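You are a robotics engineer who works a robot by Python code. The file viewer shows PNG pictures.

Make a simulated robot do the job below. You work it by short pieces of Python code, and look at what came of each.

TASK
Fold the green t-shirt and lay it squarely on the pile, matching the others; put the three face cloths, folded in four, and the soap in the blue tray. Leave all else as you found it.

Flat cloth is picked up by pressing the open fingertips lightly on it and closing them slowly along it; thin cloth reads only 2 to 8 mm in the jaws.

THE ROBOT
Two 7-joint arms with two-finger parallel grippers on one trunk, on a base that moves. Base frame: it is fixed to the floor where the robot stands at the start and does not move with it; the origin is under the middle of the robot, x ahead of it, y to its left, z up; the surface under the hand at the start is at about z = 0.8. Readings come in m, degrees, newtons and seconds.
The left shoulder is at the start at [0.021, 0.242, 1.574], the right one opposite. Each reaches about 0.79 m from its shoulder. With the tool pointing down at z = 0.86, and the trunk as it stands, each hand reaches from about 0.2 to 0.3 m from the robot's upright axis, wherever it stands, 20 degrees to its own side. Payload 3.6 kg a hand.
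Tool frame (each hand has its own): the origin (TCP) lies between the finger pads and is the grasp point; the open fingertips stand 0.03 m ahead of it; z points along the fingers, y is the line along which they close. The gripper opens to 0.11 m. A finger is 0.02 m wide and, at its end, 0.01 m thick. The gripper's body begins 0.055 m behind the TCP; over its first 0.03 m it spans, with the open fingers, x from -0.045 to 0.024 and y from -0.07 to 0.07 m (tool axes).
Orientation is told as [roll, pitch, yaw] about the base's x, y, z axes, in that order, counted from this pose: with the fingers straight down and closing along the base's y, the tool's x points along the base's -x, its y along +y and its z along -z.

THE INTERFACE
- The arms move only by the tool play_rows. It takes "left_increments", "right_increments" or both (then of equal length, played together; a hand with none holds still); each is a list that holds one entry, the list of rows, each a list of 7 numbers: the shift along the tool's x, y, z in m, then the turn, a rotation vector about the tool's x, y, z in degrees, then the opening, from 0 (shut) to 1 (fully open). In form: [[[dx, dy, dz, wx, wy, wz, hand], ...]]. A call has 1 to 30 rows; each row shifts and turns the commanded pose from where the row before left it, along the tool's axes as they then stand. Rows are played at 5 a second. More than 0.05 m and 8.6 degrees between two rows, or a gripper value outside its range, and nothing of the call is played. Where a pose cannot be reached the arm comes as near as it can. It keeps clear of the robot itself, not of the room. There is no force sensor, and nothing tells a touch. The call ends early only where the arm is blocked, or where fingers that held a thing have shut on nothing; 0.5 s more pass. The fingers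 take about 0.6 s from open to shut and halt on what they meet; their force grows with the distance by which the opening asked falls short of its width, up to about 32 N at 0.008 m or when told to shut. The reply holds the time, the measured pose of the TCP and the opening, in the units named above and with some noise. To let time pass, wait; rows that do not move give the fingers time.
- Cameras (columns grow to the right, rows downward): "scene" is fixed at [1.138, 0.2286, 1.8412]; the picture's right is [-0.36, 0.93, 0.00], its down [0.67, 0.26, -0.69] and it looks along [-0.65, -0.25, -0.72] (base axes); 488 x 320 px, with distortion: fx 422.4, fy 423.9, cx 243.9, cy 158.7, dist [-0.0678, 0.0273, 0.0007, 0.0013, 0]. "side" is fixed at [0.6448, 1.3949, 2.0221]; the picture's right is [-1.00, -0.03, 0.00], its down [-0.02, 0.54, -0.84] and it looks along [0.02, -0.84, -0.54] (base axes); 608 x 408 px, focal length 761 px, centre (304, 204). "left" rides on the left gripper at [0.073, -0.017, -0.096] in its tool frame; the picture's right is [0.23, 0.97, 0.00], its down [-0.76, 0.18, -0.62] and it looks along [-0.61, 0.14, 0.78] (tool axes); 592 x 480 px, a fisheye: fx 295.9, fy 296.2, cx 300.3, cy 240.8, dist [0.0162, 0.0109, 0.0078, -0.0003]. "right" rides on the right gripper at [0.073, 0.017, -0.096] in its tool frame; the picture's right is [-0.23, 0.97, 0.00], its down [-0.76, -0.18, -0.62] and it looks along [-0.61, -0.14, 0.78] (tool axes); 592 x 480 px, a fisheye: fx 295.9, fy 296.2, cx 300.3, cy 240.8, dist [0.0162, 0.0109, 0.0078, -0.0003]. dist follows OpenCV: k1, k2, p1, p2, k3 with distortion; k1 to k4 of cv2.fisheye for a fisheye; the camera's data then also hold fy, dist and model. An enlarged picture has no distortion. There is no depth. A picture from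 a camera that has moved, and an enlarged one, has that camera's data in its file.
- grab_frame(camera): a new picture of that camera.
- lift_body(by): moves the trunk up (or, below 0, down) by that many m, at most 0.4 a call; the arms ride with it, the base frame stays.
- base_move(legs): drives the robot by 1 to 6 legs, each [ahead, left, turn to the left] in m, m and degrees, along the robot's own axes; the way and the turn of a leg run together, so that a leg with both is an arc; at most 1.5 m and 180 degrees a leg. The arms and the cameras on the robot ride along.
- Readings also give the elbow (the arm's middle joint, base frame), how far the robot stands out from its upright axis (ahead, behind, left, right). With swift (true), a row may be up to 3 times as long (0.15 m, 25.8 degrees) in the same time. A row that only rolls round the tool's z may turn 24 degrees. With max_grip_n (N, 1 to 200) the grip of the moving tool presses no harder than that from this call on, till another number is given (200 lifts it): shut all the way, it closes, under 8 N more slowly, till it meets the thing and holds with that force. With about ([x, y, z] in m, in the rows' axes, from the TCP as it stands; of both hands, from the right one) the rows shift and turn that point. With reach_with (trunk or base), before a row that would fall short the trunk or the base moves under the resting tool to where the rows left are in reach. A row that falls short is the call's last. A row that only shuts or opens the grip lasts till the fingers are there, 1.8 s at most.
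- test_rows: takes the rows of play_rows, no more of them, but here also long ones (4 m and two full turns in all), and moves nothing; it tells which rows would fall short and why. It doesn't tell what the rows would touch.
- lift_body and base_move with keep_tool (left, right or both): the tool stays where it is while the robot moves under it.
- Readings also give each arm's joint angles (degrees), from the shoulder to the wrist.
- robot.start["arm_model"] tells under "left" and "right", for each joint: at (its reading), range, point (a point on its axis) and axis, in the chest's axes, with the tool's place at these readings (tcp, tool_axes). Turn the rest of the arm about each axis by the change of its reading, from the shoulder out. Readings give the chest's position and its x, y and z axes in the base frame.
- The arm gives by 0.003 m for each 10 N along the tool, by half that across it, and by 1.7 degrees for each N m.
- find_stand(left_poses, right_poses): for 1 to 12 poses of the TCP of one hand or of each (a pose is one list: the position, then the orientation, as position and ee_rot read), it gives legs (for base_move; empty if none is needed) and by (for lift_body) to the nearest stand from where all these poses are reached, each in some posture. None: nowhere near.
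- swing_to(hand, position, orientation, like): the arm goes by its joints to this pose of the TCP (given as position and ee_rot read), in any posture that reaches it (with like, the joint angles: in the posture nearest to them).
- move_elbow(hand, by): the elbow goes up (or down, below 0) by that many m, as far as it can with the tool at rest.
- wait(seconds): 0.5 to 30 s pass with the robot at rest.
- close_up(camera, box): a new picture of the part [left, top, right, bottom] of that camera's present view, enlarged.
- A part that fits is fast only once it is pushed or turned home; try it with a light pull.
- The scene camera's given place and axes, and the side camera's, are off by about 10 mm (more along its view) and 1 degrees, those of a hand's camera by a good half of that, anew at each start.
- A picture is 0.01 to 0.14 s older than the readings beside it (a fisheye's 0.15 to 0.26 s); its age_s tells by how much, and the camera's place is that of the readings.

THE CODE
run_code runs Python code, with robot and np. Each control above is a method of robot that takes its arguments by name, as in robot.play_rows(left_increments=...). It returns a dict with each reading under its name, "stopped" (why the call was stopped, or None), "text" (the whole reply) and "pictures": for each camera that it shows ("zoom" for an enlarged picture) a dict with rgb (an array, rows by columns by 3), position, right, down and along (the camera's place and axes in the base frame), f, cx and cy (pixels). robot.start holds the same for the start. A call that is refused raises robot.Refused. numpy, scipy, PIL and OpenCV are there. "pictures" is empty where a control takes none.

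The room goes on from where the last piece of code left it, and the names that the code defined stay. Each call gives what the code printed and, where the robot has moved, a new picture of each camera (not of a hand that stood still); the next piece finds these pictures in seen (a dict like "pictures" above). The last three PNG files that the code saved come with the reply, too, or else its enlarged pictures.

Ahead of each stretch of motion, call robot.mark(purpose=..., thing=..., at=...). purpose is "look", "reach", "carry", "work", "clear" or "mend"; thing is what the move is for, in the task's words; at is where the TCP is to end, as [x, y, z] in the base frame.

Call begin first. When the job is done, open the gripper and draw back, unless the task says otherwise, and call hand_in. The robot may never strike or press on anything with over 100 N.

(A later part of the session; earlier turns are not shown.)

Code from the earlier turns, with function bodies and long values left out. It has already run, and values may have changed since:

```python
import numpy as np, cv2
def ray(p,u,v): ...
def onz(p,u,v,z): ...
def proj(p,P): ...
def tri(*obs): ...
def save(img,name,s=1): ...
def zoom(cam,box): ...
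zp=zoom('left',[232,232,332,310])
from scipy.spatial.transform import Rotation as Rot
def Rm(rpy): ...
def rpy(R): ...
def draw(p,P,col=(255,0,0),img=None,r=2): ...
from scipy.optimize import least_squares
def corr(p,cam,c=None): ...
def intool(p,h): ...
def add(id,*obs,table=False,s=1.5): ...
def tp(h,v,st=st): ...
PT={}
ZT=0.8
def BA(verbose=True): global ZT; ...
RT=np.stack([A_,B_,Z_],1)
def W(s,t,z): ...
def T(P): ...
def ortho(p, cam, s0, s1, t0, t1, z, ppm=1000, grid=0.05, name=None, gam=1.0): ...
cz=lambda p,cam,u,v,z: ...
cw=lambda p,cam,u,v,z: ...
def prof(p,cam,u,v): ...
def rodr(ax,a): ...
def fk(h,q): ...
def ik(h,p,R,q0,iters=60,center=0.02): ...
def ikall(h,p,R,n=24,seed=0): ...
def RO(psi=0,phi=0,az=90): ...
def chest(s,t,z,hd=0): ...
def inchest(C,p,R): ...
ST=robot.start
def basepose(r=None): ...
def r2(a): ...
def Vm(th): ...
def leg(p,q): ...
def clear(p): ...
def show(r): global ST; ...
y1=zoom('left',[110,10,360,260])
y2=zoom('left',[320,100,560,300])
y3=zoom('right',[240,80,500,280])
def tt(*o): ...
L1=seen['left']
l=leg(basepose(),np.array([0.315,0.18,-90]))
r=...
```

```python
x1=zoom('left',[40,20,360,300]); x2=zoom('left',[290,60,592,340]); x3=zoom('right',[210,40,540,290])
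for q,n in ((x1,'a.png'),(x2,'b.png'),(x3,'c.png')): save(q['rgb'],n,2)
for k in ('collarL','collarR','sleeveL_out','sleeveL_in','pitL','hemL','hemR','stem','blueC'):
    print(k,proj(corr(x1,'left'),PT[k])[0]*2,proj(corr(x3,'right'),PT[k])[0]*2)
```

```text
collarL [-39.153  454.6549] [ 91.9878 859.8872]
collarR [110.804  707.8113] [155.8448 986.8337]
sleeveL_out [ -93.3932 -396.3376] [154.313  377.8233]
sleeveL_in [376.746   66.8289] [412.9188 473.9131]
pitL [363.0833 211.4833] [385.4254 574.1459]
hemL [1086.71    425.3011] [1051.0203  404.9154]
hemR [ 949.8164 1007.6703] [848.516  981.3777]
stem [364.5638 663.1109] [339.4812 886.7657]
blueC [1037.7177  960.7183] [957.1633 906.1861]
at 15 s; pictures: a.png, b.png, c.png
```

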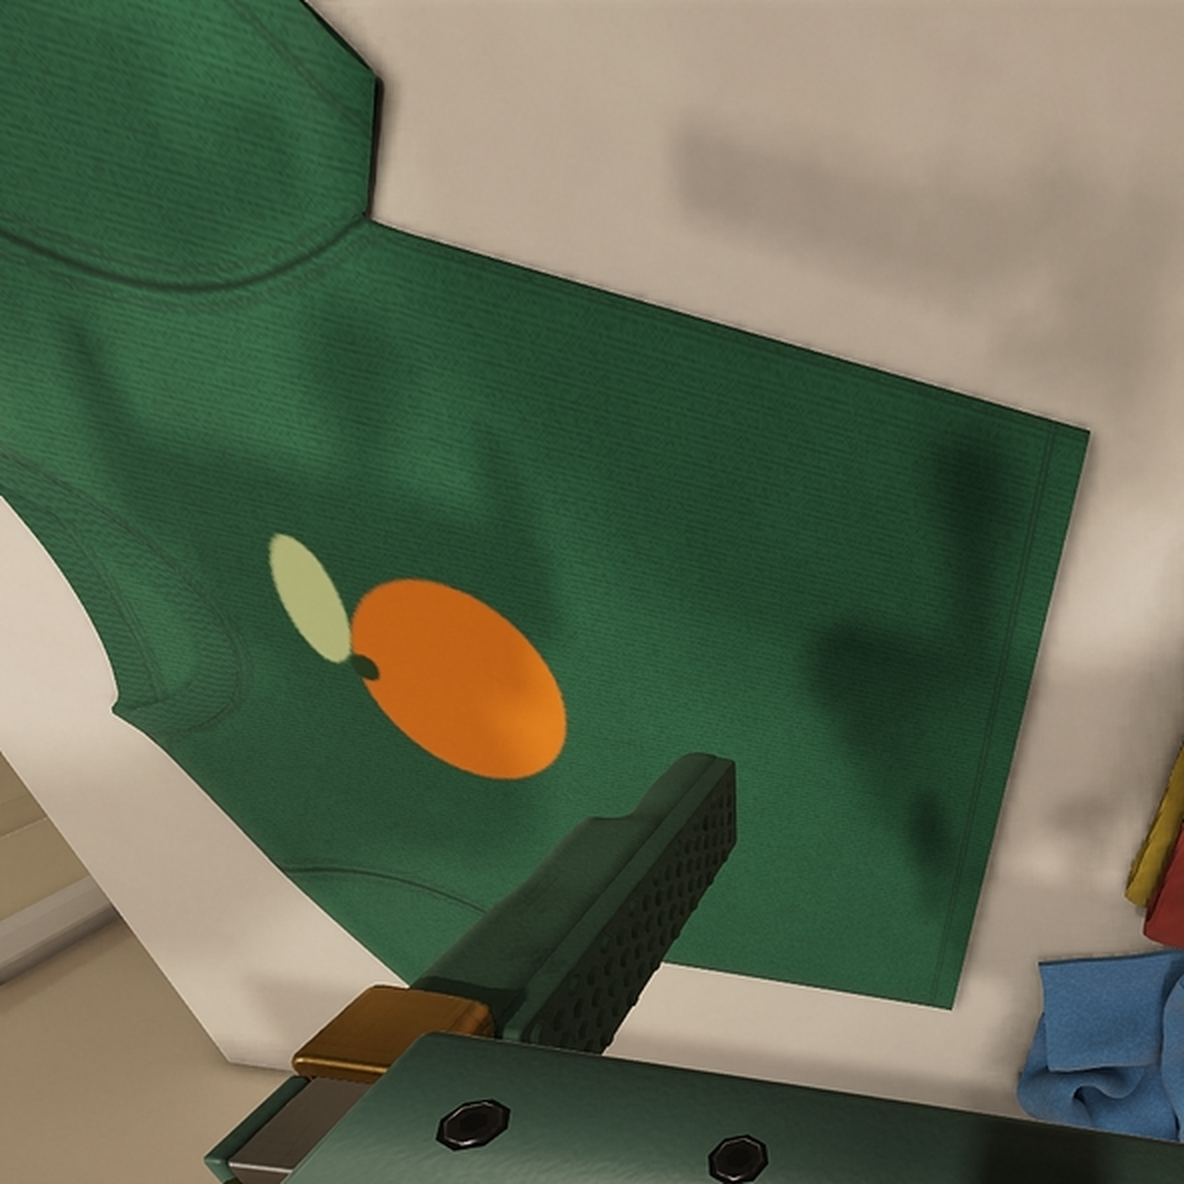

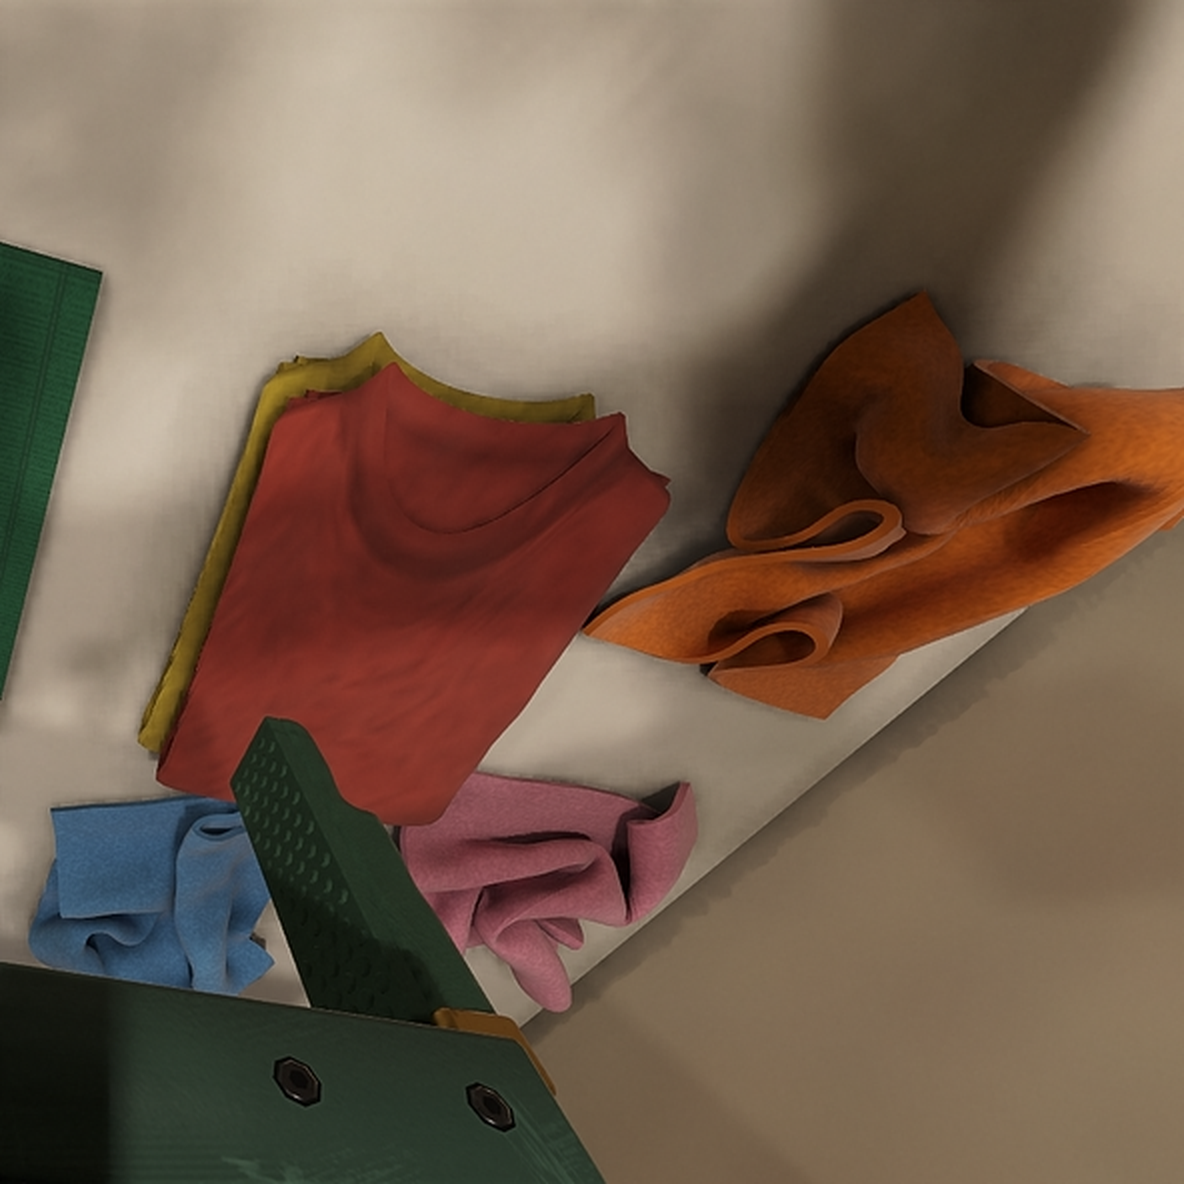

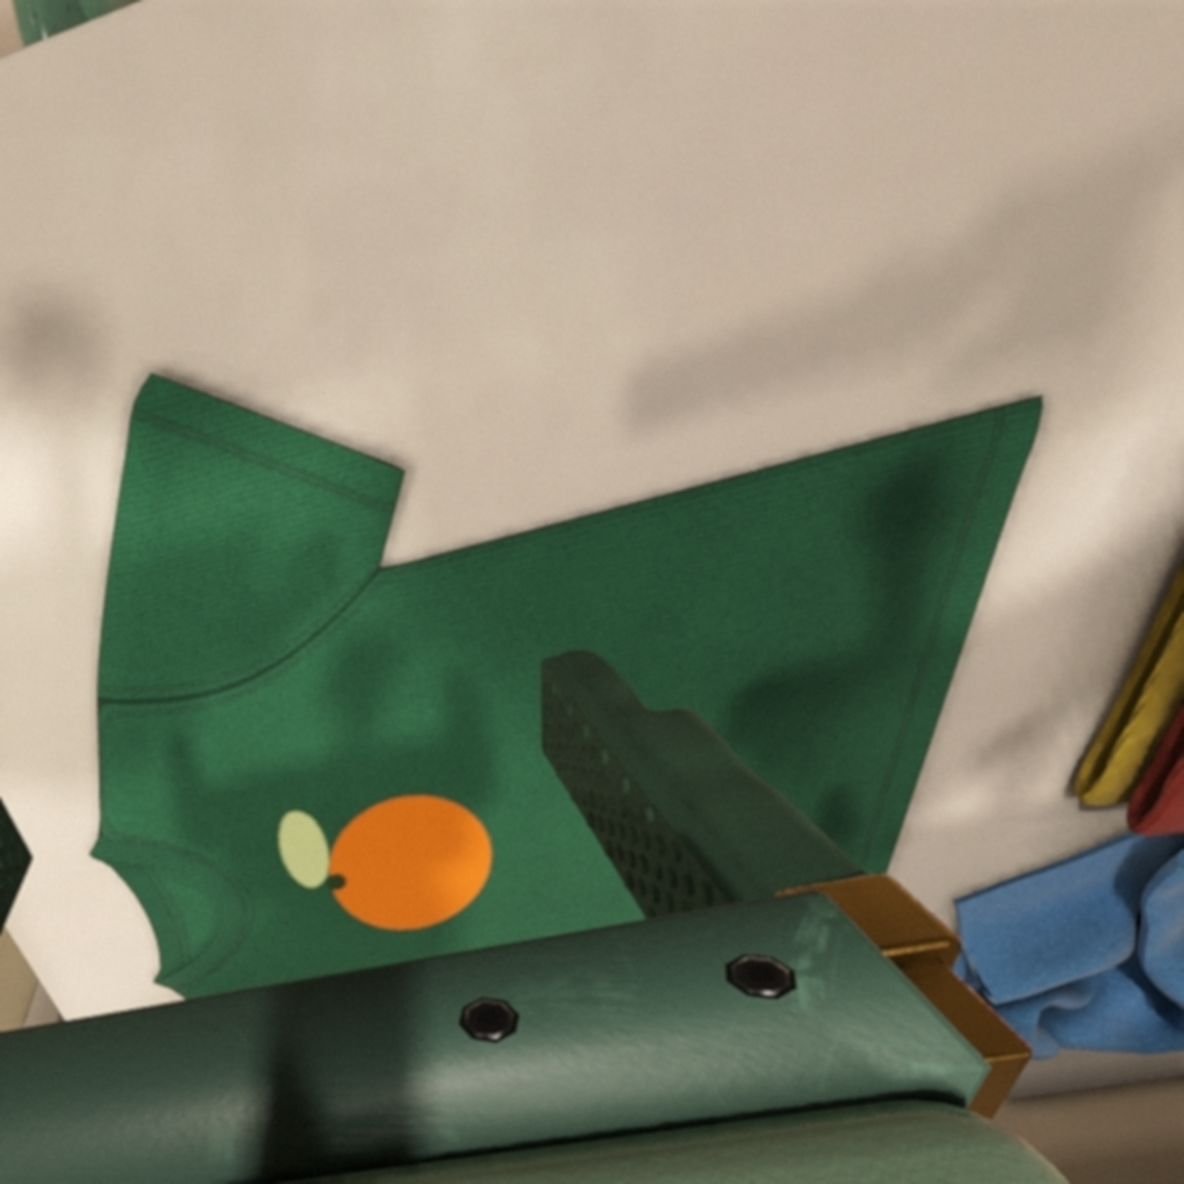

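```python
for k,(u,v) in dict(collarR=(112,711),sleeveL_in=(378,78),pitL=(366,216),hemL=(1090,431),hemR=(952,1009),stem=(365,667),blueC=(1039,962)).items(): add(k,('left',x1,u/2-.25,v/2-.25),s=2)
for k,(u,v) in dict(collarL=(90,853),collarR=(154,982),sleeveL_out=(152,373),sleeveL_in=(405,469),pitL=(381,568),hemL=(1043,397),stem=(337,882),blueC=(955,902)).items(): add(k,('right',x3,u/2-.25,v/2-.25),s=2)
BA(False)
from scipy.interpolate import CubicSpline, PchipInterpolator
from scipy.spatial.transform import Slerp
CMD={}
def sync(hs=('left','right'),g=None):
    for h in hs:
        CMD[h]=[np.array(ST[h+'_position']),Rm(ST[h+'_ee_rot']),CMD[h][2] if h in CMD else 1.0]
sync()
GAP=0.11
def curve(h,wps,times,start=None):
    """wps: list of (table xyz, R or None, gap m or None); times: row index at which each is reached"""
    p0,R0,g0=start or CMD[h]
    P=[p0];Rs=[R0];G=[g0]
    for p,R,g in wps:
        P.append(P[-1] if p is None else W(*p));Rs.append(Rs[-1] if R is None else R);G.append(G[-1] if g is None else g/GAP)
    tt_=np.r_[0,times].astype(float);n=int(times[-1]);u=np.arange(1,n+1.)
    PT_=np.array([T(p) for p in P])
    # monotone cubic with ends at rest
    f=PchipInterpolator(np.r_[-1,tt_,n+1],np.vstack([PT_[0],PT_,PT_[-1]]))
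    sl=Slerp(tt_,Rot.from_matrix(Rs))
    return [(W(*f(x)),sl(x).as_matrix(),float(np.interp(x,tt_,G))) for x in u]
def torows(h,poses,start=None):
    p,R,g=start or CMD[h];rows=[]
    for p2,R2,g2 in poses:
        rows.append(np.r_[R.T@(p2-p),np.degrees(Rot.from_matrix(R.T@R2).as_rotvec()),np.clip(g2,0,1)].tolist());p,R=p2,R2
    return rows
def simik(h,poses,q=None,C=None):
    C=C or (np.array(ST['chest position']),np.array(ST['chest axes']).T);q=np.array(ST[h+'_joint angles']) if q is None else q
    for i,(p,R,g) in enumerate(poses):
        q,e,a,P=ik(h,*inchest(C,p,R),q,iters=10,center=0.004)
        if i%3==2 or i==len(poses)-1 or e>0.002: print('   ',h,i,T(p).round(3),q.round(0),'err %.3f %.1f'%(e,a),'elb',T(C[1]@P[3]+C[0]).round(2),'wr',T(C[1]@P[5]+C[0]).round(2))
    return q
def test(**hp):
    r=robot.test_rows(**{h+'_increments':[torows(h,p)] for h,p in hp.items()});print(r['text']);return r
def play(quiet=False,kw={},**hp):
    n=len(next(iter(hp.values())))
    for h,p in hp.items():
        a=np.array(torows(h,p));assert np.linalg.norm(a[:,:3],axis=1).max()<=0.0499,('step',h,np.linalg.norm(a[:,:3],axis=1).max())
    for i in range(0,n,30):
        r=robot.play_rows(**{h+'_increments':[torows(h,p[i:i+30])] for h,p in hp.items()},**kw)
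        for h,p in hp.items(): CMD[h]=list(p[i:i+30][-1])
        bad=r['stopped'] or 'short' in r['text'] or 'blocked' in r['text']
        if bad: break
    global ST;ST=r
    if not quiet or bad: show(r)
    for h in hp:
        print('  err',h,(RT.T@(np.array(r[h+'_position'])-CMD[h][0])*1000).round(1),'mm',np.degrees(RT.T@Rot.from_matrix(Rm(r[h+'_ee_rot'])@CMD[h][1].T).as_rotvec()).round(1),'gap',r[h+'_finger_gap'])
    if bad: print('!!',r['text'].split('chest axes')[-1])
    return r
ZG=ZT+0.03
pl=curve('left',[((0.509,-0.261,0.90),RO(-90),0.04),((0.509,-0.261,0.845),None,None)],[12,16])
pr=curve('right',[((0.117,-0.261,0.90),RO(90),0.04),((0.117,-0.261,0.845),None,None)],[12,16])
test(left=pl,right=pr);ql=simik('left',pl);qr=simik('right',pr)
```

```text
cost 44.186891938143006 ZT 0.7981287801738912 +- 0.0016912540350843977 [0.0095 0.0297]
scene [-0.0018 -0.002   0.0067] [ 1.2738 -0.4426 -1.2091]
side [-0.0061  0.0005 -0.0148] [ 0.1584 -0.1255 -0.0073]
left [ 0.004  -0.0001 -0.0014] [ 1.478  -0.0789 -0.0785]
right [ 0.0006  0.0043 -0.0044] [-0.7791  0.2339  0.7682]
  big right sleeveL_in [-3.0314 -0.3169]
  big left shelfNF [-3.7456  0.752 ]
every row is in reach
    left 2 [ 0.509 -0.258  1.029] [  83.   45.  -87.  109.  114. -106.   75.] err 0.000 0.0 elb [ 0.75 -0.11  1.24] wr [ 0.51 -0.26  1.22]
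    left 5 [ 0.509 -0.259  0.991] [  76.   44.  -85.  106.  108. -104.   50.] err 0.000 0.0 elb [ 0.75 -0.1   1.21] wr [ 0.51 -0.26  1.18]
    left 8 [ 0.509 -0.261  0.944] [  69.   42.  -84.  102.  100. -100.   24.] err 0.000 0.0 elb [ 0.74 -0.1   1.18] wr [ 0.51 -0.26  1.13]
    left 11 [ 0.509 -0.261  0.9  ] [ 63.  40. -83.  97.  94. -96.  -3.] err 0.000 0.0 elb [ 0.73 -0.09  1.15] wr [ 0.51 -0.26  1.09]
    left 14 [ 0.509 -0.261  0.851] [ 57.  37. -82.  90.  87. -90.  -8.] err 0.000 0.0 elb [ 0.72 -0.08  1.13] wr [ 0.51 -0.26  1.04]
    left 15 [ 0.509 -0.261  0.845] [ 57.  37. -82.  90.  86. -90.  -9.] err 0.000 0.0 elb [ 0.72 -0.08  1.12] wr [ 0.51 -0.26  1.03]
    right 2 [ 0.199 -0.167  1.027] [ 118.   24. -130.  123.  112.  -64.   85.] err 0.000 0.0 elb [-0.04 -0.14  1.38] wr [ 0.2  -0.17  1.22]
    right 5 [ 0.166 -0.205  0.99 ] [ 102.   34. -120.  116.  107.  -76.   57.] err 0.000 0.0 elb [-0.08 -0.13  1.31] wr [ 0.17 -0.21  1.18]
    right 8 [ 0.132 -0.244  0.944] [  88.   39. -110.  105.  102.  -81.   24.] err 0.000 0.0 elb [-0.1  -0.12  1.24] wr [ 0.13 -0.24  1.13]
    right 11 [ 0.117 -0.261  0.9  ] [  77.   39. -102.   96.   97.  -82.   -5.] err 0.000 0.0 elb [-0.1  -0.11  1.2 ] wr [ 0.12 -0.26  1.09]
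    right 14 [ 0.117 -0.261  0.851] [ 68.  37. -98.  90.  91. -80.  -9.] err 0.000 0.0 elb [-0.09 -0.1   1.16] wr [ 0.12 -0.26  1.04]
    right 15 [ 0.117 -0.261  0.845] [ 67.  36. -97.  89.  90. -80.  -9.] err 0.000 0.0 elb [-0.09 -0.1   1.16] wr [ 0.12 -0.26  1.03]
at 15 s; pictures: scene, side
```

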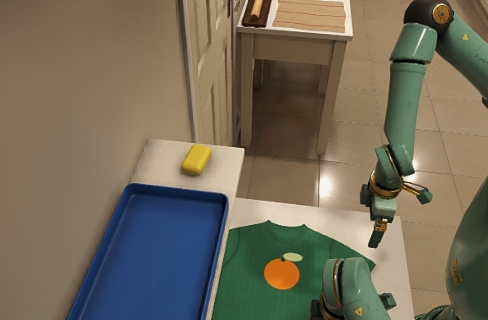

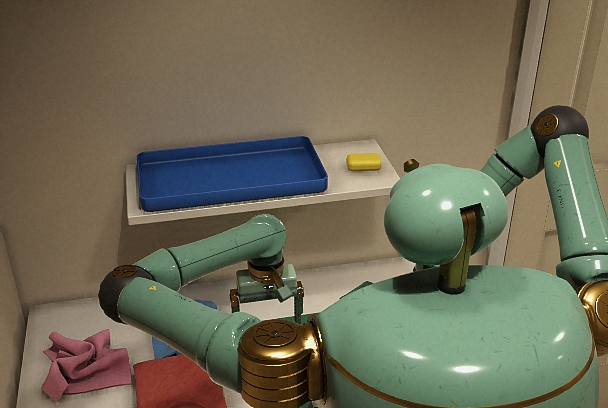

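```python
def probe(h,p,R):
    r=robot.test_rows(**{h+'_increments':[torows(h,[(W(*p),R,CMD[h][2])])]});return r['text']
for t in (-0.38,-0.42,-0.46,-0.52,-0.6,-0.7):
    print(t,probe('left',(0.51,t,0.83),RO(-90)))
for t in (-0.08,-0.05,-0.02):
    print(t,probe('left',(0.51,t,1.175),RO(-90)),probe('right',(0.117,t,1.175),RO(90)))
```

```text
-0.38 every row is in reach
-0.42 left hand would fall short: row 1 (row 1: the arm is stretched; short by 0.012 m and 4.0 degrees; the last pose is in reach with the trunk moved by -0.1 m; with reach_with the robot looks for a place from which the rows are in reach)
-0.46 left hand would fall short: row 1 (row 1: the arm is stretched; short by 0.051 m and 15.0 degrees; the last pose is in reach with the trunk moved by -0.2 m; with reach_with the robot looks for a place from which the rows are in reach)
-0.52 left hand would fall short: row 1 (row 1: the arm is stretched; short by 0.108 m and 28.0 degrees; the last pose is in reach with the trunk moved by -0.3 m; with reach_with the robot looks for a place from which the rows are in reach)
-0.6 left hand would fall short: row 1 (row 1: the arm is stretched; short by 0.182 m and 41.0 degrees; no clear posture reaches the last pose from here; it does with the base 0.1 m ahead and 0.0 to the left and the trunk moved by -0.3; with reach_with the robot looks for a place from which the rows are in reach)
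-0.7 left hand would fall short: row 1 (row 1: the arm is stretched; short by 0.275 m and 50.0 degrees; no clear posture reaches the last pose from here; it does with the base 0.2 m ahead and 0.0 to the left and the trunk moved by -0.3; with reach_with the robot looks for a place from which the rows are in reach)
-0.08 left hand would fall short: row 1 (row 1: joint 4 at its end (1 is at the shoulder); short by 0.015 m and 5.0 degrees; the last pose is in reach with the trunk moved by -0.05 m; with reach_with the robot looks for a place from which the rows are in reach) right hand would fall short: row 1 (row 1: joint 4 at its end (1 is at the shoulder); short by 0.022 m and 11.0 degrees; the last pose is in reach with the trunk moved by -0.05 m; with reach_with the robot looks for a place from which the rows are in reach)
-0.05 left hand would fall short: row 1 (row 1: joint 4 at its end (1 is at the shoulder); short by 0.058 m and 21.0 degrees; the last pose is in reach with the trunk moved by -0.1 m; with reach_with the robot looks for a place from which the rows are in reach) right hand would fall short: row 1 (row 1: joint 4 at its end (1 is at the shoulder); short by 0.075 m and 35.0 degrees; the last pose is in reach with the trunk moved by -0.1 m; with reach_with the robot looks for a place from which the rows are in reach)
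-0.02 left hand would fall short: row 1 (row 1: joint 4 at its end (1 is at the shoulder); short by 0.094 m and 30.0 degrees; the last pose is in reach with the trunk moved by -0.2 m; with reach_with the robot looks for a place from which the rows are in reach) right hand would fall short: row 1 (row 1: joint 4 at its end (1 is at the shoulder); short by 0.107 m and 45.0 degrees; the last pose is in reach with the trunk moved by -0.2 m; with reach_with the robot looks for a place from which the rows are in reach)
at 15 s; pictures: scene, side
```

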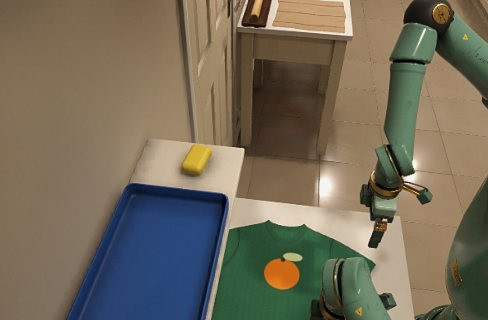

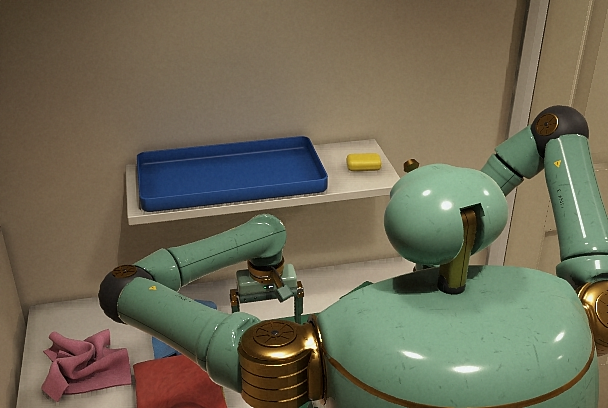

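```python
robot.mark(purpose='reach',thing='green t-shirt',at=W(0.509,-0.262,0.828).tolist())
pl=curve('left',[((0.509,-0.262,0.89),RO(-90),0.04),((0.509,-0.262,0.838),None,None)],[12,16])
pr=curve('right',[((0.117,-0.262,0.89),RO(90),0.04),((0.117,-0.262,0.838),None,None)],[12,16])
r=play(left=pl,right=pr)
```

```text
t 18.4 stopped None base [  0.316   0.182 -90.15 ] chest z 1.2843
  left [ 0.5093 -0.2626  0.8372] rot [0.0, 0.1, -165.9] gap 0.0401 q [56.8, 36.3, -83.2, 87.9, 85.5, -87.7, -9.7] elb [ 0.72 -0.08  1.12]
  right [ 0.1165 -0.2625  0.8375] rot [0.0, -0.1, 14.2] gap 0.0401 q [82.4, 31.1, -122.2, 87.3, 95.5, -60.5, -11.3] elb [-0.07 -0.13  1.21]
  err left [ 0.3 -0.6 -0.8] mm [-0.  -0.1 -0. ] gap 0.0401
  err right [-0.5 -0.5 -0.5] mm [ 0.  -0.1  0. ] gap 0.0401
at 18 s; pictures: scene, right, left, side
```

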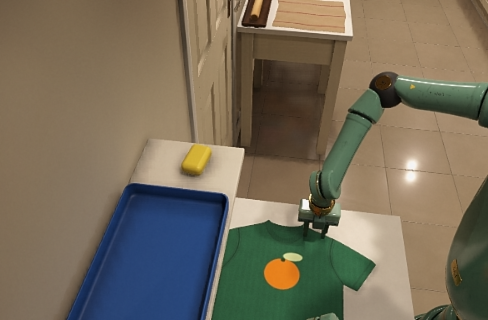

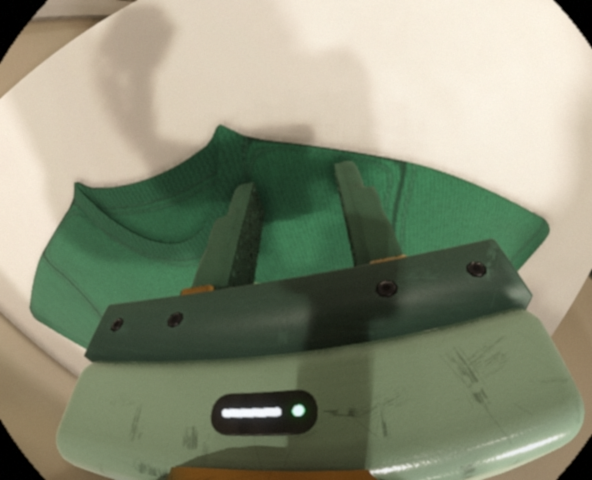

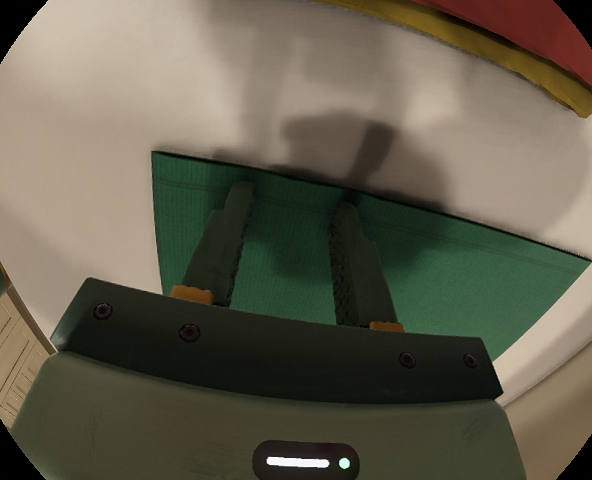

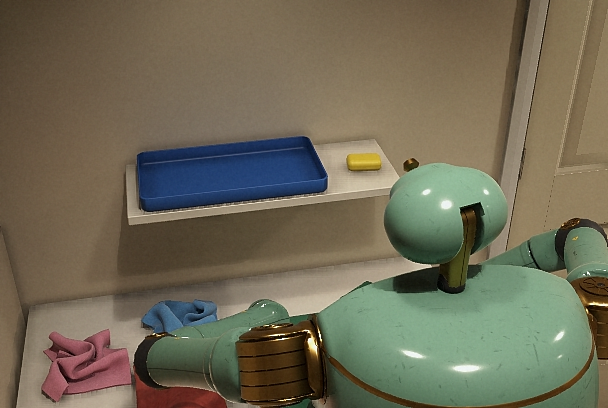

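```python
for cam,o in (('left',dict(hemL=(152,151),hemR=(591.5,259))),('right',dict(collarL=(220,124),collarR=(76,182),sleeveL_out=(549,225),shL=(407,161)))):
    p=corr(seen[cam],cam)
    f=lambda x:np.concatenate([proj(p,PT[k]+RT@x)[0]-uv for k,uv in o.items()])
    s=least_squares(f,np.zeros(3));print(cam,s.x,s.fun.round(1),ZT+s.x[2])
for k in ('hemL','hemR','collarL','collarR','sleeveL_out'):print(k,T(PT[k]))
w1=zoom('left',[140,120,400,260])
```

```text
left [-0.0005 -0.0048  0.0049] [ 0.1 -0.9 -0.5  1.5] 0.8029975016824317
right [ 0.0013  0.0049 -0.0005] [ 3.  -0.7 -2.8  0.3 -1.   0.1 -1.2  0.4] 0.7976673745457683
hemL [ 0.5262 -0.1829  0.797 ]
hemR [ 0.5252 -0.5157  0.7983]
collarL [ 0.074  -0.2948  0.7976]
collarR [ 0.074  -0.4031  0.7982]
sleeveL_out [ 0.1865 -0.088   0.7981]
at 18 s; pictures: 059_zoom.png
```

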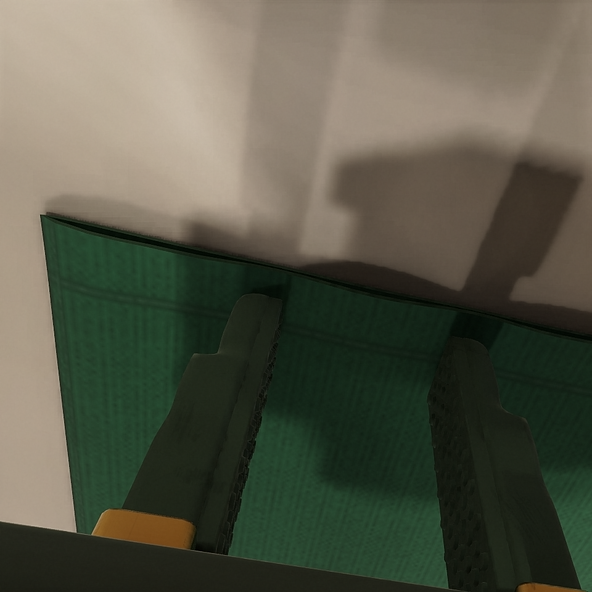

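```python
pl=curve('left',[((0.510,-0.265,0.829),None,None)],[3])
pr=curve('right',[((0.116,-0.259,0.825),None,None)],[3])
r=play(left=pl,right=pr)
w1=zoom('left',[140,120,400,260]);w2=zoom('right',[180,90,440,240])
```

```text
t 19.1 stopped None base [  0.316   0.182 -90.15 ] chest z 1.2849
  left [ 0.5094 -0.2645  0.8354] rot [0.3, 0.1, -165.9] gap 0.0398 q [56.6, 35.7, -83.0, 86.6, 85.2, -87.2, -10.6] elb [ 0.71 -0.08  1.12]
  right [ 0.1159 -0.2606  0.8305] rot [-0.3, -0.2, 14.1] gap 0.0396 q [81.1, 30.8, -122.0, 86.1, 94.6, -59.6, -11.7] elb [-0.07 -0.13  1.21]
  err left [-0.6  0.5  6.4] mm [-0.3 -0.1 -0.1] gap 0.0398
  err right [-0.1 -1.6  5.5] mm [-0.3 -0.2 -0.1] gap 0.0396
at 19 s; pictures: scene, right, side, 061_zoom.png, 062_zoom.png
```

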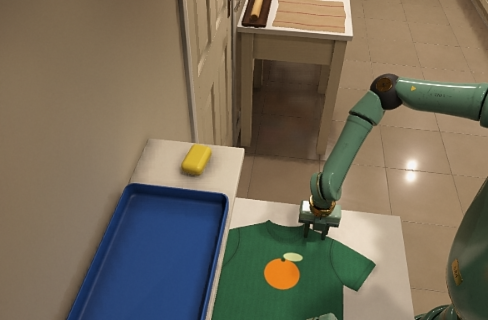

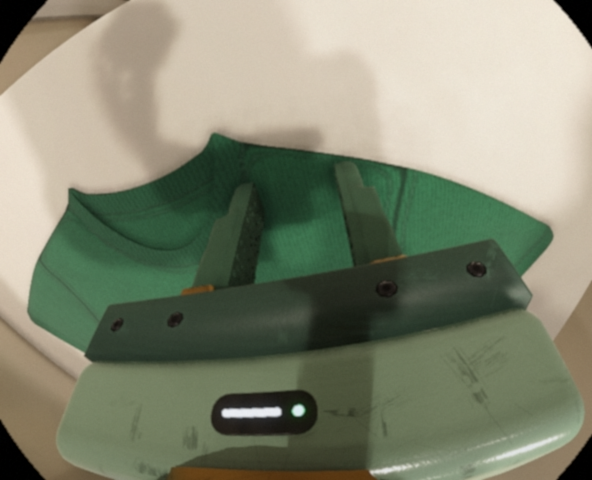

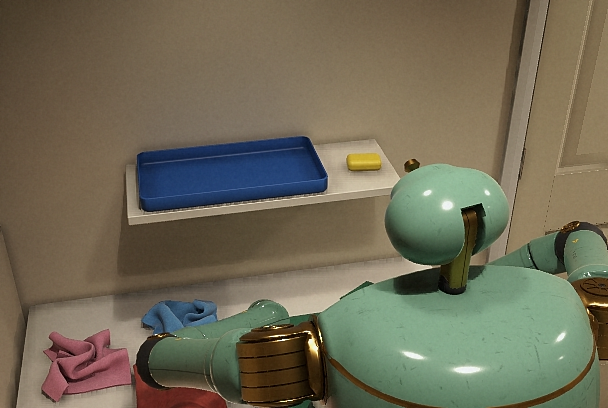

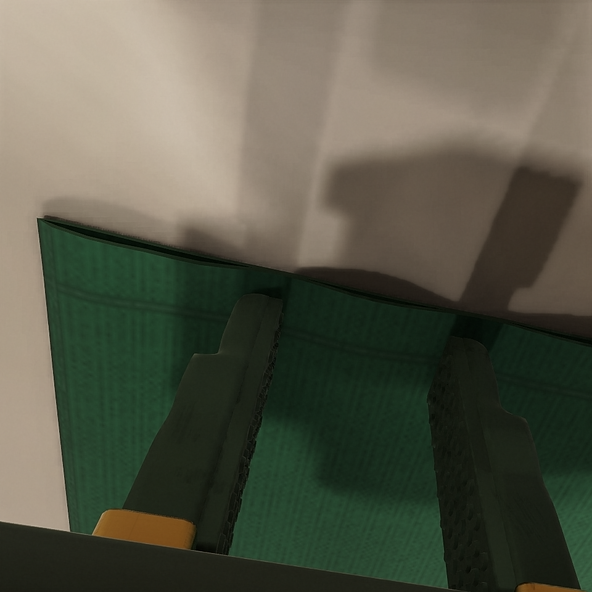

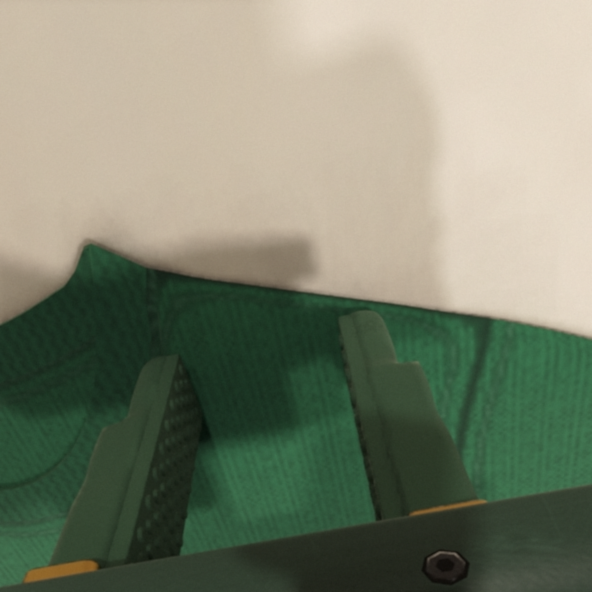

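```python
ZC={'left':0.8355,'right':0.8305}
def hold(h,gaps,dz=None):
    p,R,g=CMD[h];p=p.copy()
    if dz is not None: p[2]=dz
    return [(p,R,x/GAP) for x in gaps]
G=[0.04,0.035,0.03,0.025,0.02,0.015,0.01,0.005,0,0,0]
r=play(left=hold('left',G,0.833),right=hold('right',G,0.828))
w1=zoom('left',[140,120,400,260]);w2=zoom('right',[180,90,440,240])
```

```text
t 30.1 stopped None base [  0.316   0.182 -90.15 ] chest z 1.2843
  left [ 0.5102 -0.2655  0.8359] rot [0.3, 0.0, -165.6] gap 0.006 q [56.7, 35.9, -82.9, 86.9, 85.3, -87.3, -10.3] elb [ 0.71 -0.08  1.12]
  right [ 0.1165 -0.2598  0.8306] rot [-0.4, -0.2, 14.1] gap 0.0031 q [81.3, 31.0, -122.1, 86.9, 94.0, -59.6, -10.9] elb [-0.07 -0.13  1.21]
  err left [ 0.2 -0.5  2.9] mm [-0.3 -0.   0.2] gap 0.006
  err right [ 0.5 -0.8  2.6] mm [-0.4 -0.2 -0.1] gap 0.0031
at 30 s; pictures: scene, right, left, side, 065_zoom.png, 066_zoom.png
```

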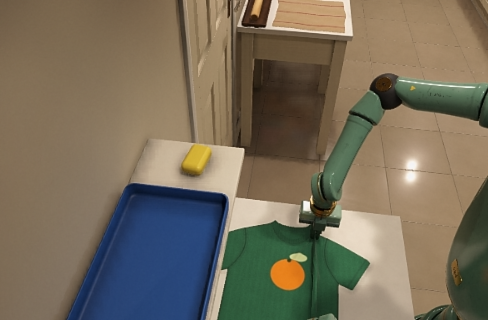

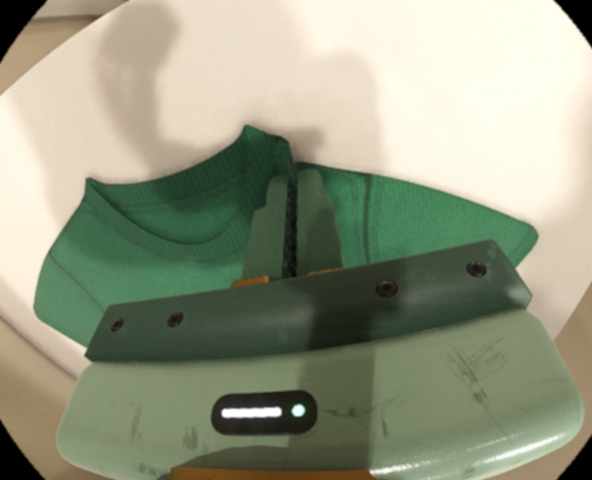

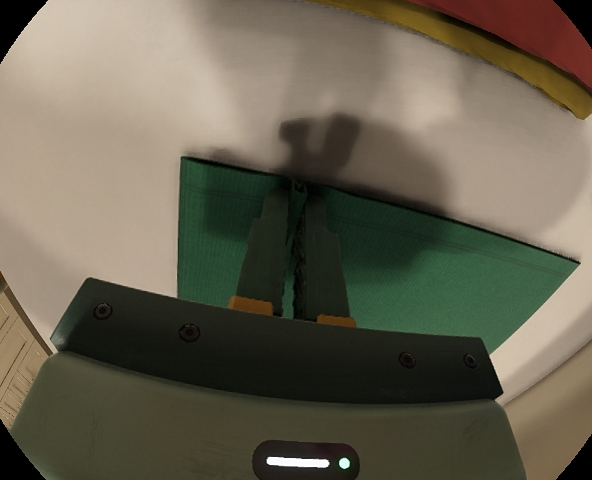

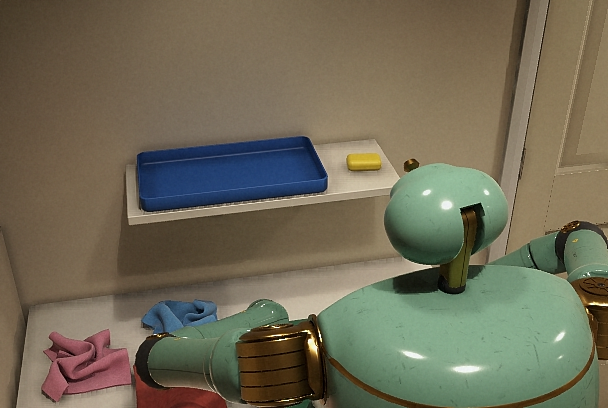

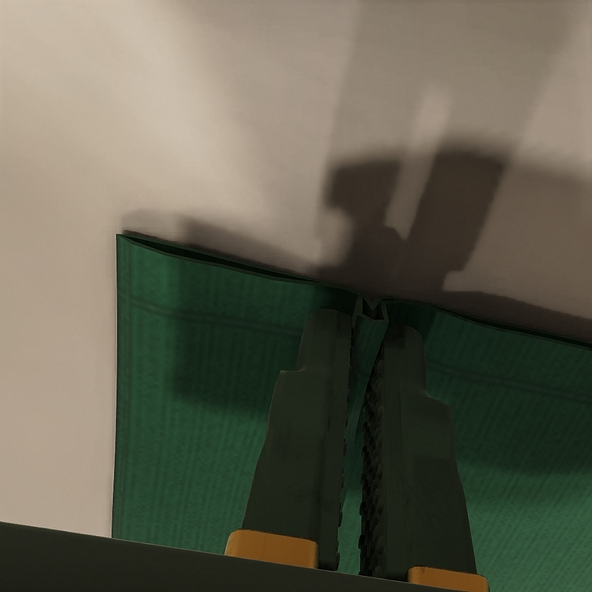

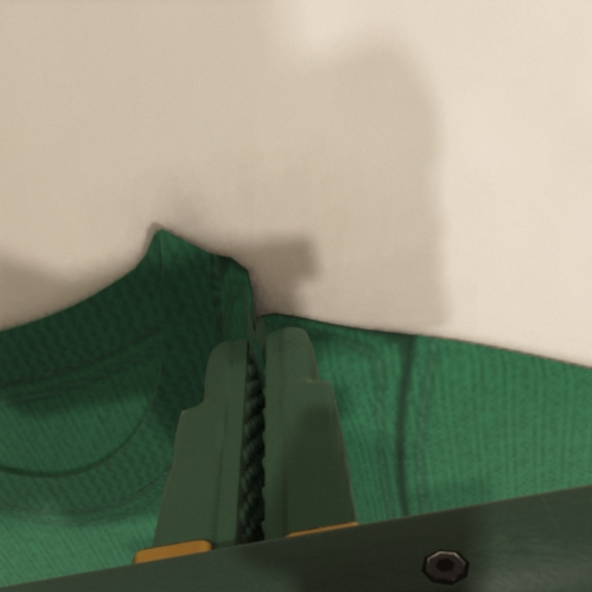

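```python
robot.mark(purpose='work',thing='green t-shirt',at=W(0.510,-0.065,1.19).tolist())
def liftp(h,s,psi,dt,dz):
    return curve(h,[((s,-0.255+dt,0.90+dz),RO(psi),None),((s,-0.19+dt,1.07+dz),RO(psi,10,-90),None),((s,-0.065+dt,1.19+dz),RO(psi,28,-90),None)],[4,11,20])
pl=liftp('left',0.511,-90,-0.003,0.0025);pr=liftp('right',0.115,90,0.003,-0.0025)
rr=test(left=pl,right=pr)
if 'every row' in rr['text']: r=play(left=pl,right=pr)
```

```text
left hand would fall short: row 18, 19, 20 (row 18: joint 5 at its end (1 is at the shoulder); short by 0.007 m and 1.0 degrees; another posture of the arm reaches the last pose; with reach_with the robot looks for a place from which the rows are in reach)
right hand would fall short: row 19, 20 (row 19: joint 5 at its end (1 is at the shoulder); short by 0.011 m and 2.0 degrees; another posture of the arm reaches the last pose; with reach_with the robot looks for a place from which the rows are in reach)
at 30 s; pictures: scene, side
```

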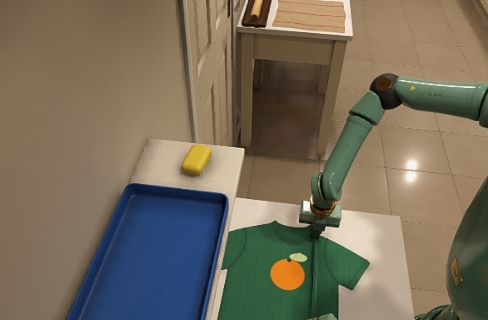

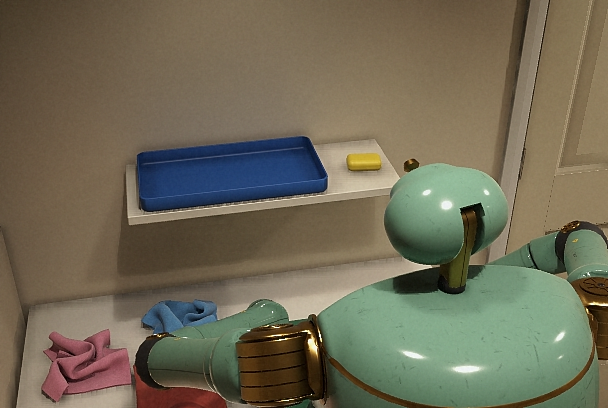

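```python
def liftp(h,s,psi,dt,dz,te,ze,lean):
    return curve(h,[((s,-0.255+dt,0.90+dz),RO(psi),None),((s,-0.20+dt,1.07+dz),RO(psi,lean*.3,-90),None),((s,te+dt,ze+dz),RO(psi,lean,-90),None)],[4,11,20])
for te,ze,lean in [(-0.065,1.19,15),(-0.065,1.19,5),(-0.09,1.18,10),(-0.09,1.18,0),(-0.07,1.22,0),(-0.11,1.18,0),(-0.08,1.175,15)]:
    pl=liftp('left',0.511,-90,-0.003,0.0025,te,ze,lean);pr=liftp('right',0.115,90,0.003,-0.0025,te,ze,lean)
    print(te,ze,lean);rr=test(left=pl,right=pr)
```

```text
-0.065 1.19 15
every row is in reach
-0.065 1.19 5
right hand would fall short: row 19 (row 19: joint 4 at its end (1 is at the shoulder); short by 0.007 m and 0.0 degrees; the last pose is in reach with the trunk moved by -0.05 m; with reach_with the robot looks for a place from which the rows are in reach)
-0.09 1.18 10
every row is in reach
-0.09 1.18 0
every row is in reach
-0.07 1.22 0
every row is in reach
-0.11 1.18 0
every row is in reach
-0.08 1.175 15
every row is in reach
at 30 s; pictures: scene, side
```

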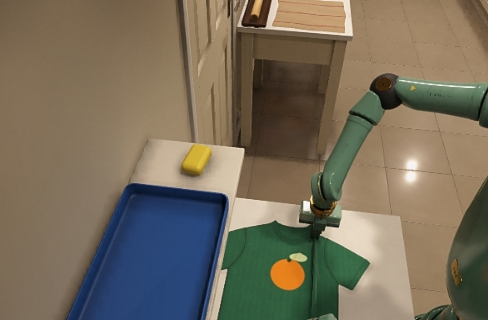

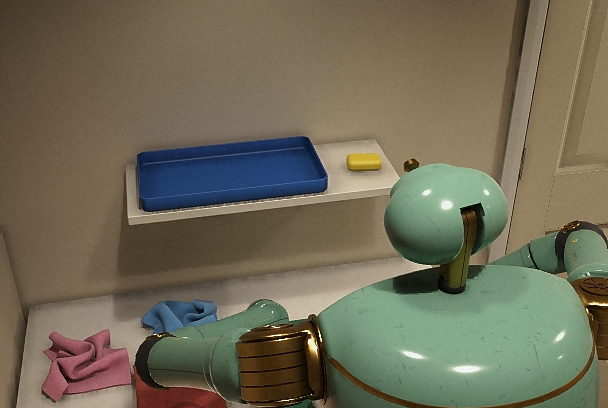

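```python
pl=liftp('left',0.511,-90,-0.003,0.0025,-0.065,1.19,15);pr=liftp('right',0.115,90,0.003,-0.0025,-0.065,1.19,15)
r=play(left=pl,right=pr)
w1=zoom('scene',[250,100,488,320])
```

```text
t 34.6 stopped None base [  0.316   0.182 -90.15 ] chest z 1.2822
  left [ 0.5116 -0.0681  1.1911] rot [-15.0, 0.0, -165.6] gap 0.0034 q [113.6, 55.0, -88.5, 138.0, 164.1, -116.1, 34.2] elb [ 0.79 -0.06  1.35]
  right [ 0.1144 -0.0621  1.186 ] rot [14.8, -0.1, 14.2] gap 0.0031 q [141.6, 51.1, -120.0, 139.2, 158.9, -95.0, 12.1] elb [-0.15 -0.02  1.43]
  err left [ 0.6 -0.1 -1.4] mm [-0.   0.   0.2] gap 0.0034
  err right [-0.6 -0.1 -1.5] mm [-0.2 -0.1  0. ] gap 0.0031
at 35 s; pictures: scene, right, left, side, 079_zoom.png
```

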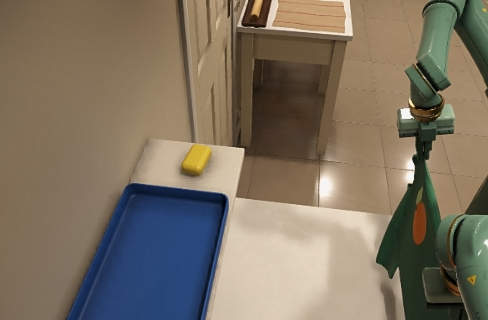

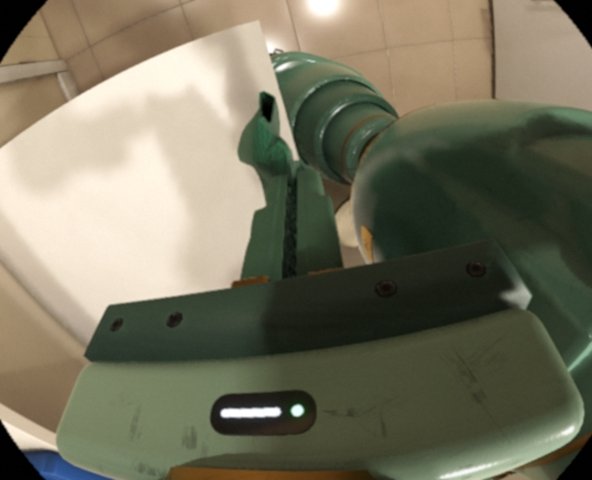

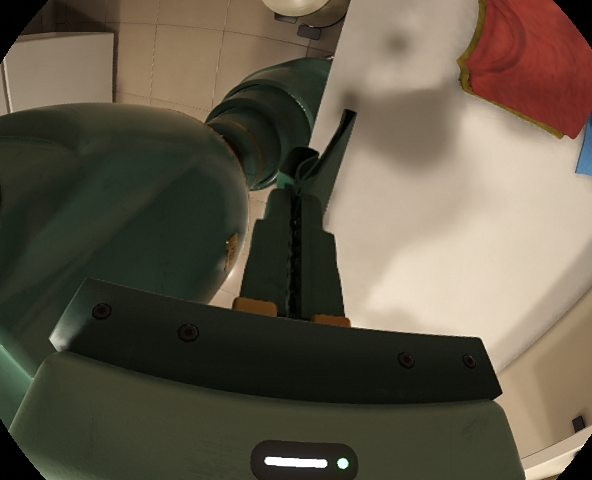

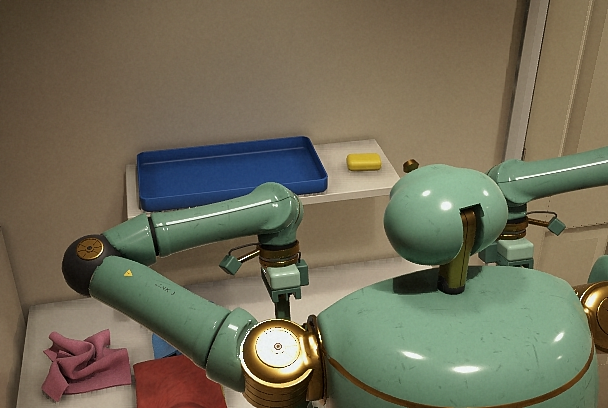

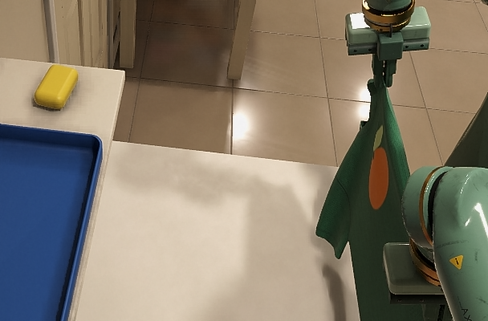

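```python
w1=zoom('left',[245,95,375,225]);w2=zoom('right',[210,75,340,205])
save((w1['rgb']/255.)**0.55*255,'a.png',1.5);save((w2['rgb']/255.)**0.7*255,'b.png',1.5)
```

```text
at 36 s; pictures: a.png, b.png
```

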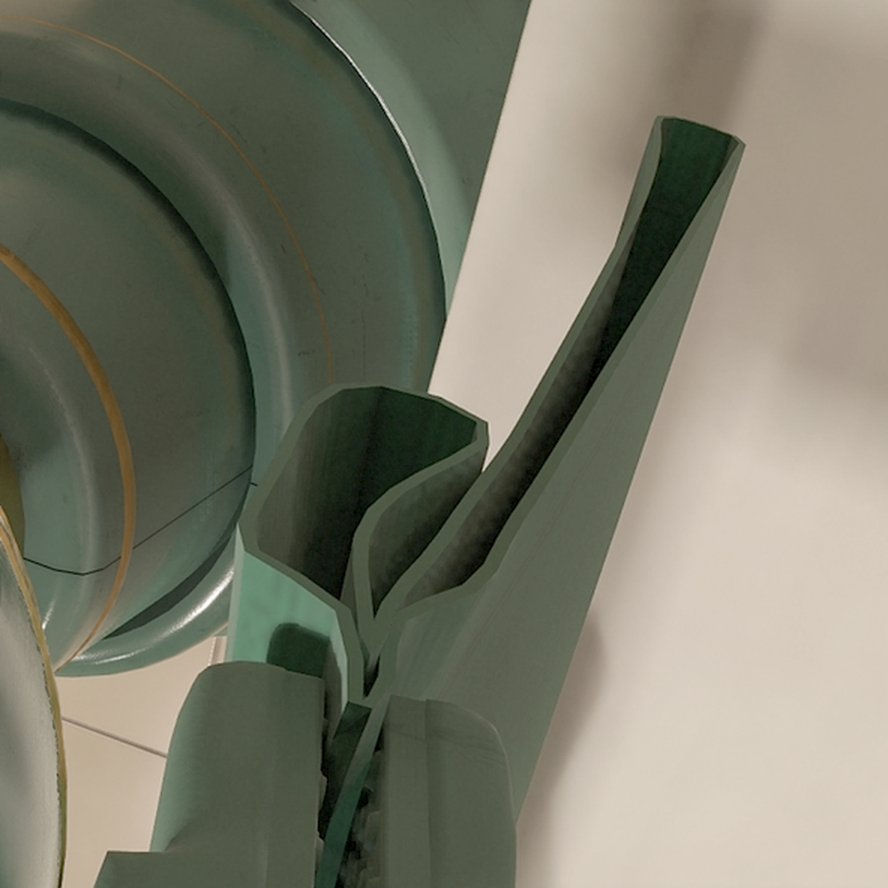

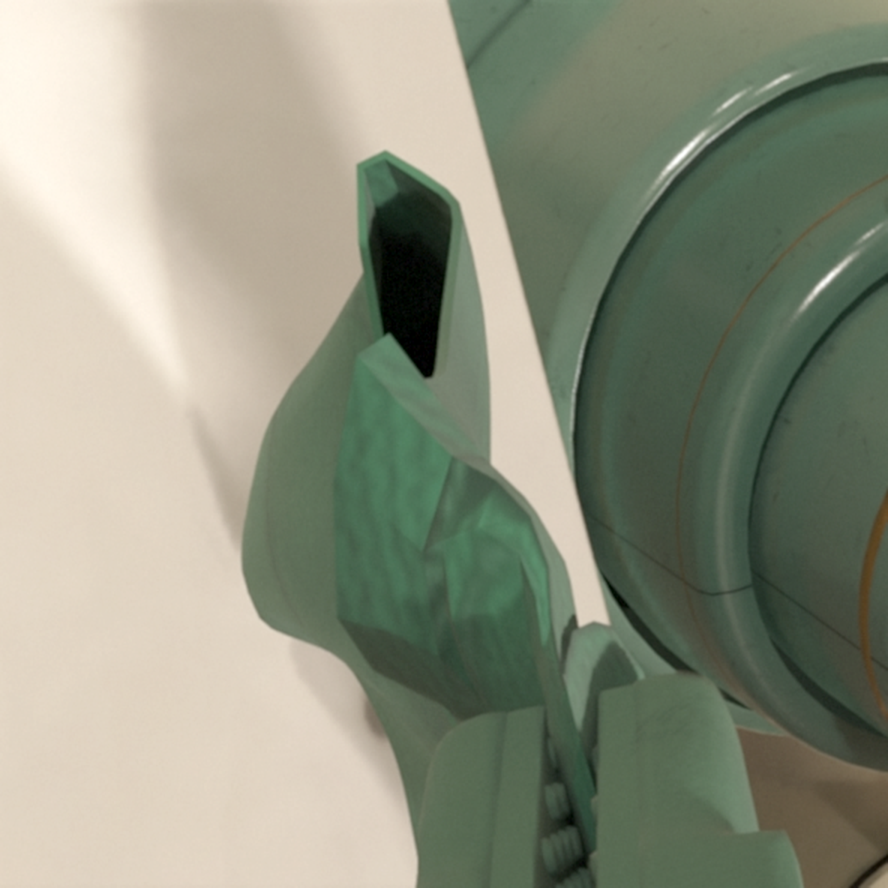

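```python
robot.mark(purpose='work',thing='green t-shirt',at=W(0.511,-0.41,0.845).tolist())
def lay1(h,s,psi,dt,dz):
    return curve(h,[((s,-0.085+dt,1.155+dz),RO(psi,15,-90),None),((s,-0.255+dt,1.005+dz),RO(psi,12,-90),None)],[3,13])
pl=lay1('left',0.511,-90,-0.003,0.0025);pr=lay1('right',0.115,90,0.003,-0.0025)
rr=test(left=pl,right=pr)
if 'every row' in rr['text']:
    r=play(left=pl,right=pr)
    r=robot.lift_body(by=-0.09,keep_tool='both');show(r);print(r['text'].split('trunk travel')[-1])
w1=zoom('scene',[230,130,450,320])
```

```text
every row is in reach
t 39.5 stopped None base [  0.316   0.182 -90.15 ] chest z 1.283
  left [ 0.5118 -0.2576  1.0067] rot [-12.2, -0.1, -165.8] gap 0.0034 q [81.0, 40.8, -87.8, 97.1, 125.7, -111.5, 2.9] elb [ 0.74 -0.12  1.22]
  right [ 0.1142 -0.2521  1.0022] rot [12.1, -0.1, 14.1] gap 0.0031 q [104.3, 35.8, -121.5, 97.7, 130.3, -83.5, -12.1] elb [-0.09 -0.13  1.31]
  err left [ 0.8  0.4 -0.8] mm [0.2 0.1 0. ] gap 0.0034
  err right [-0.8 -0.1 -0.3] mm [ 0.1 -0.1 -0. ] gap 0.0031
t 41.7 stopped None base [  0.316   0.182 -90.15 ] chest z 1.1931
  left [ 0.5117 -0.2576  1.0081] rot [-12.2, -0.1, -165.9] gap 0.0034 q [97.5, 44.4, -88.5, 106.0, 141.2, -119.3, 13.1] elb [ 0.75 -0.14  1.19]
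  right [ 0.1141 -0.2516  1.0027] rot [12.1, -0.1, 14.1] gap 0.0031 q [120.9, 39.9, -120.2, 106.8, 141.3, -92.4, -5.5] elb [-0.11 -0.13  1.28]
 left (down, up): [-0.307, 0.456]
robot x, y, heading: [0.466, 0.6311, -76.0]
stands out: [0.53, 0.32, 0.5, 0.5]
chest position: [0.4779, 0.5799, 1.1931]
chest axes: [[0.2357, -0.9614, -0.1421], [0.9712, 0.2381, 0.0], [0.0338, -0.1381, 0.9898]]
at 42 s; pictures: scene, right, left, side, 086_zoom.png
```

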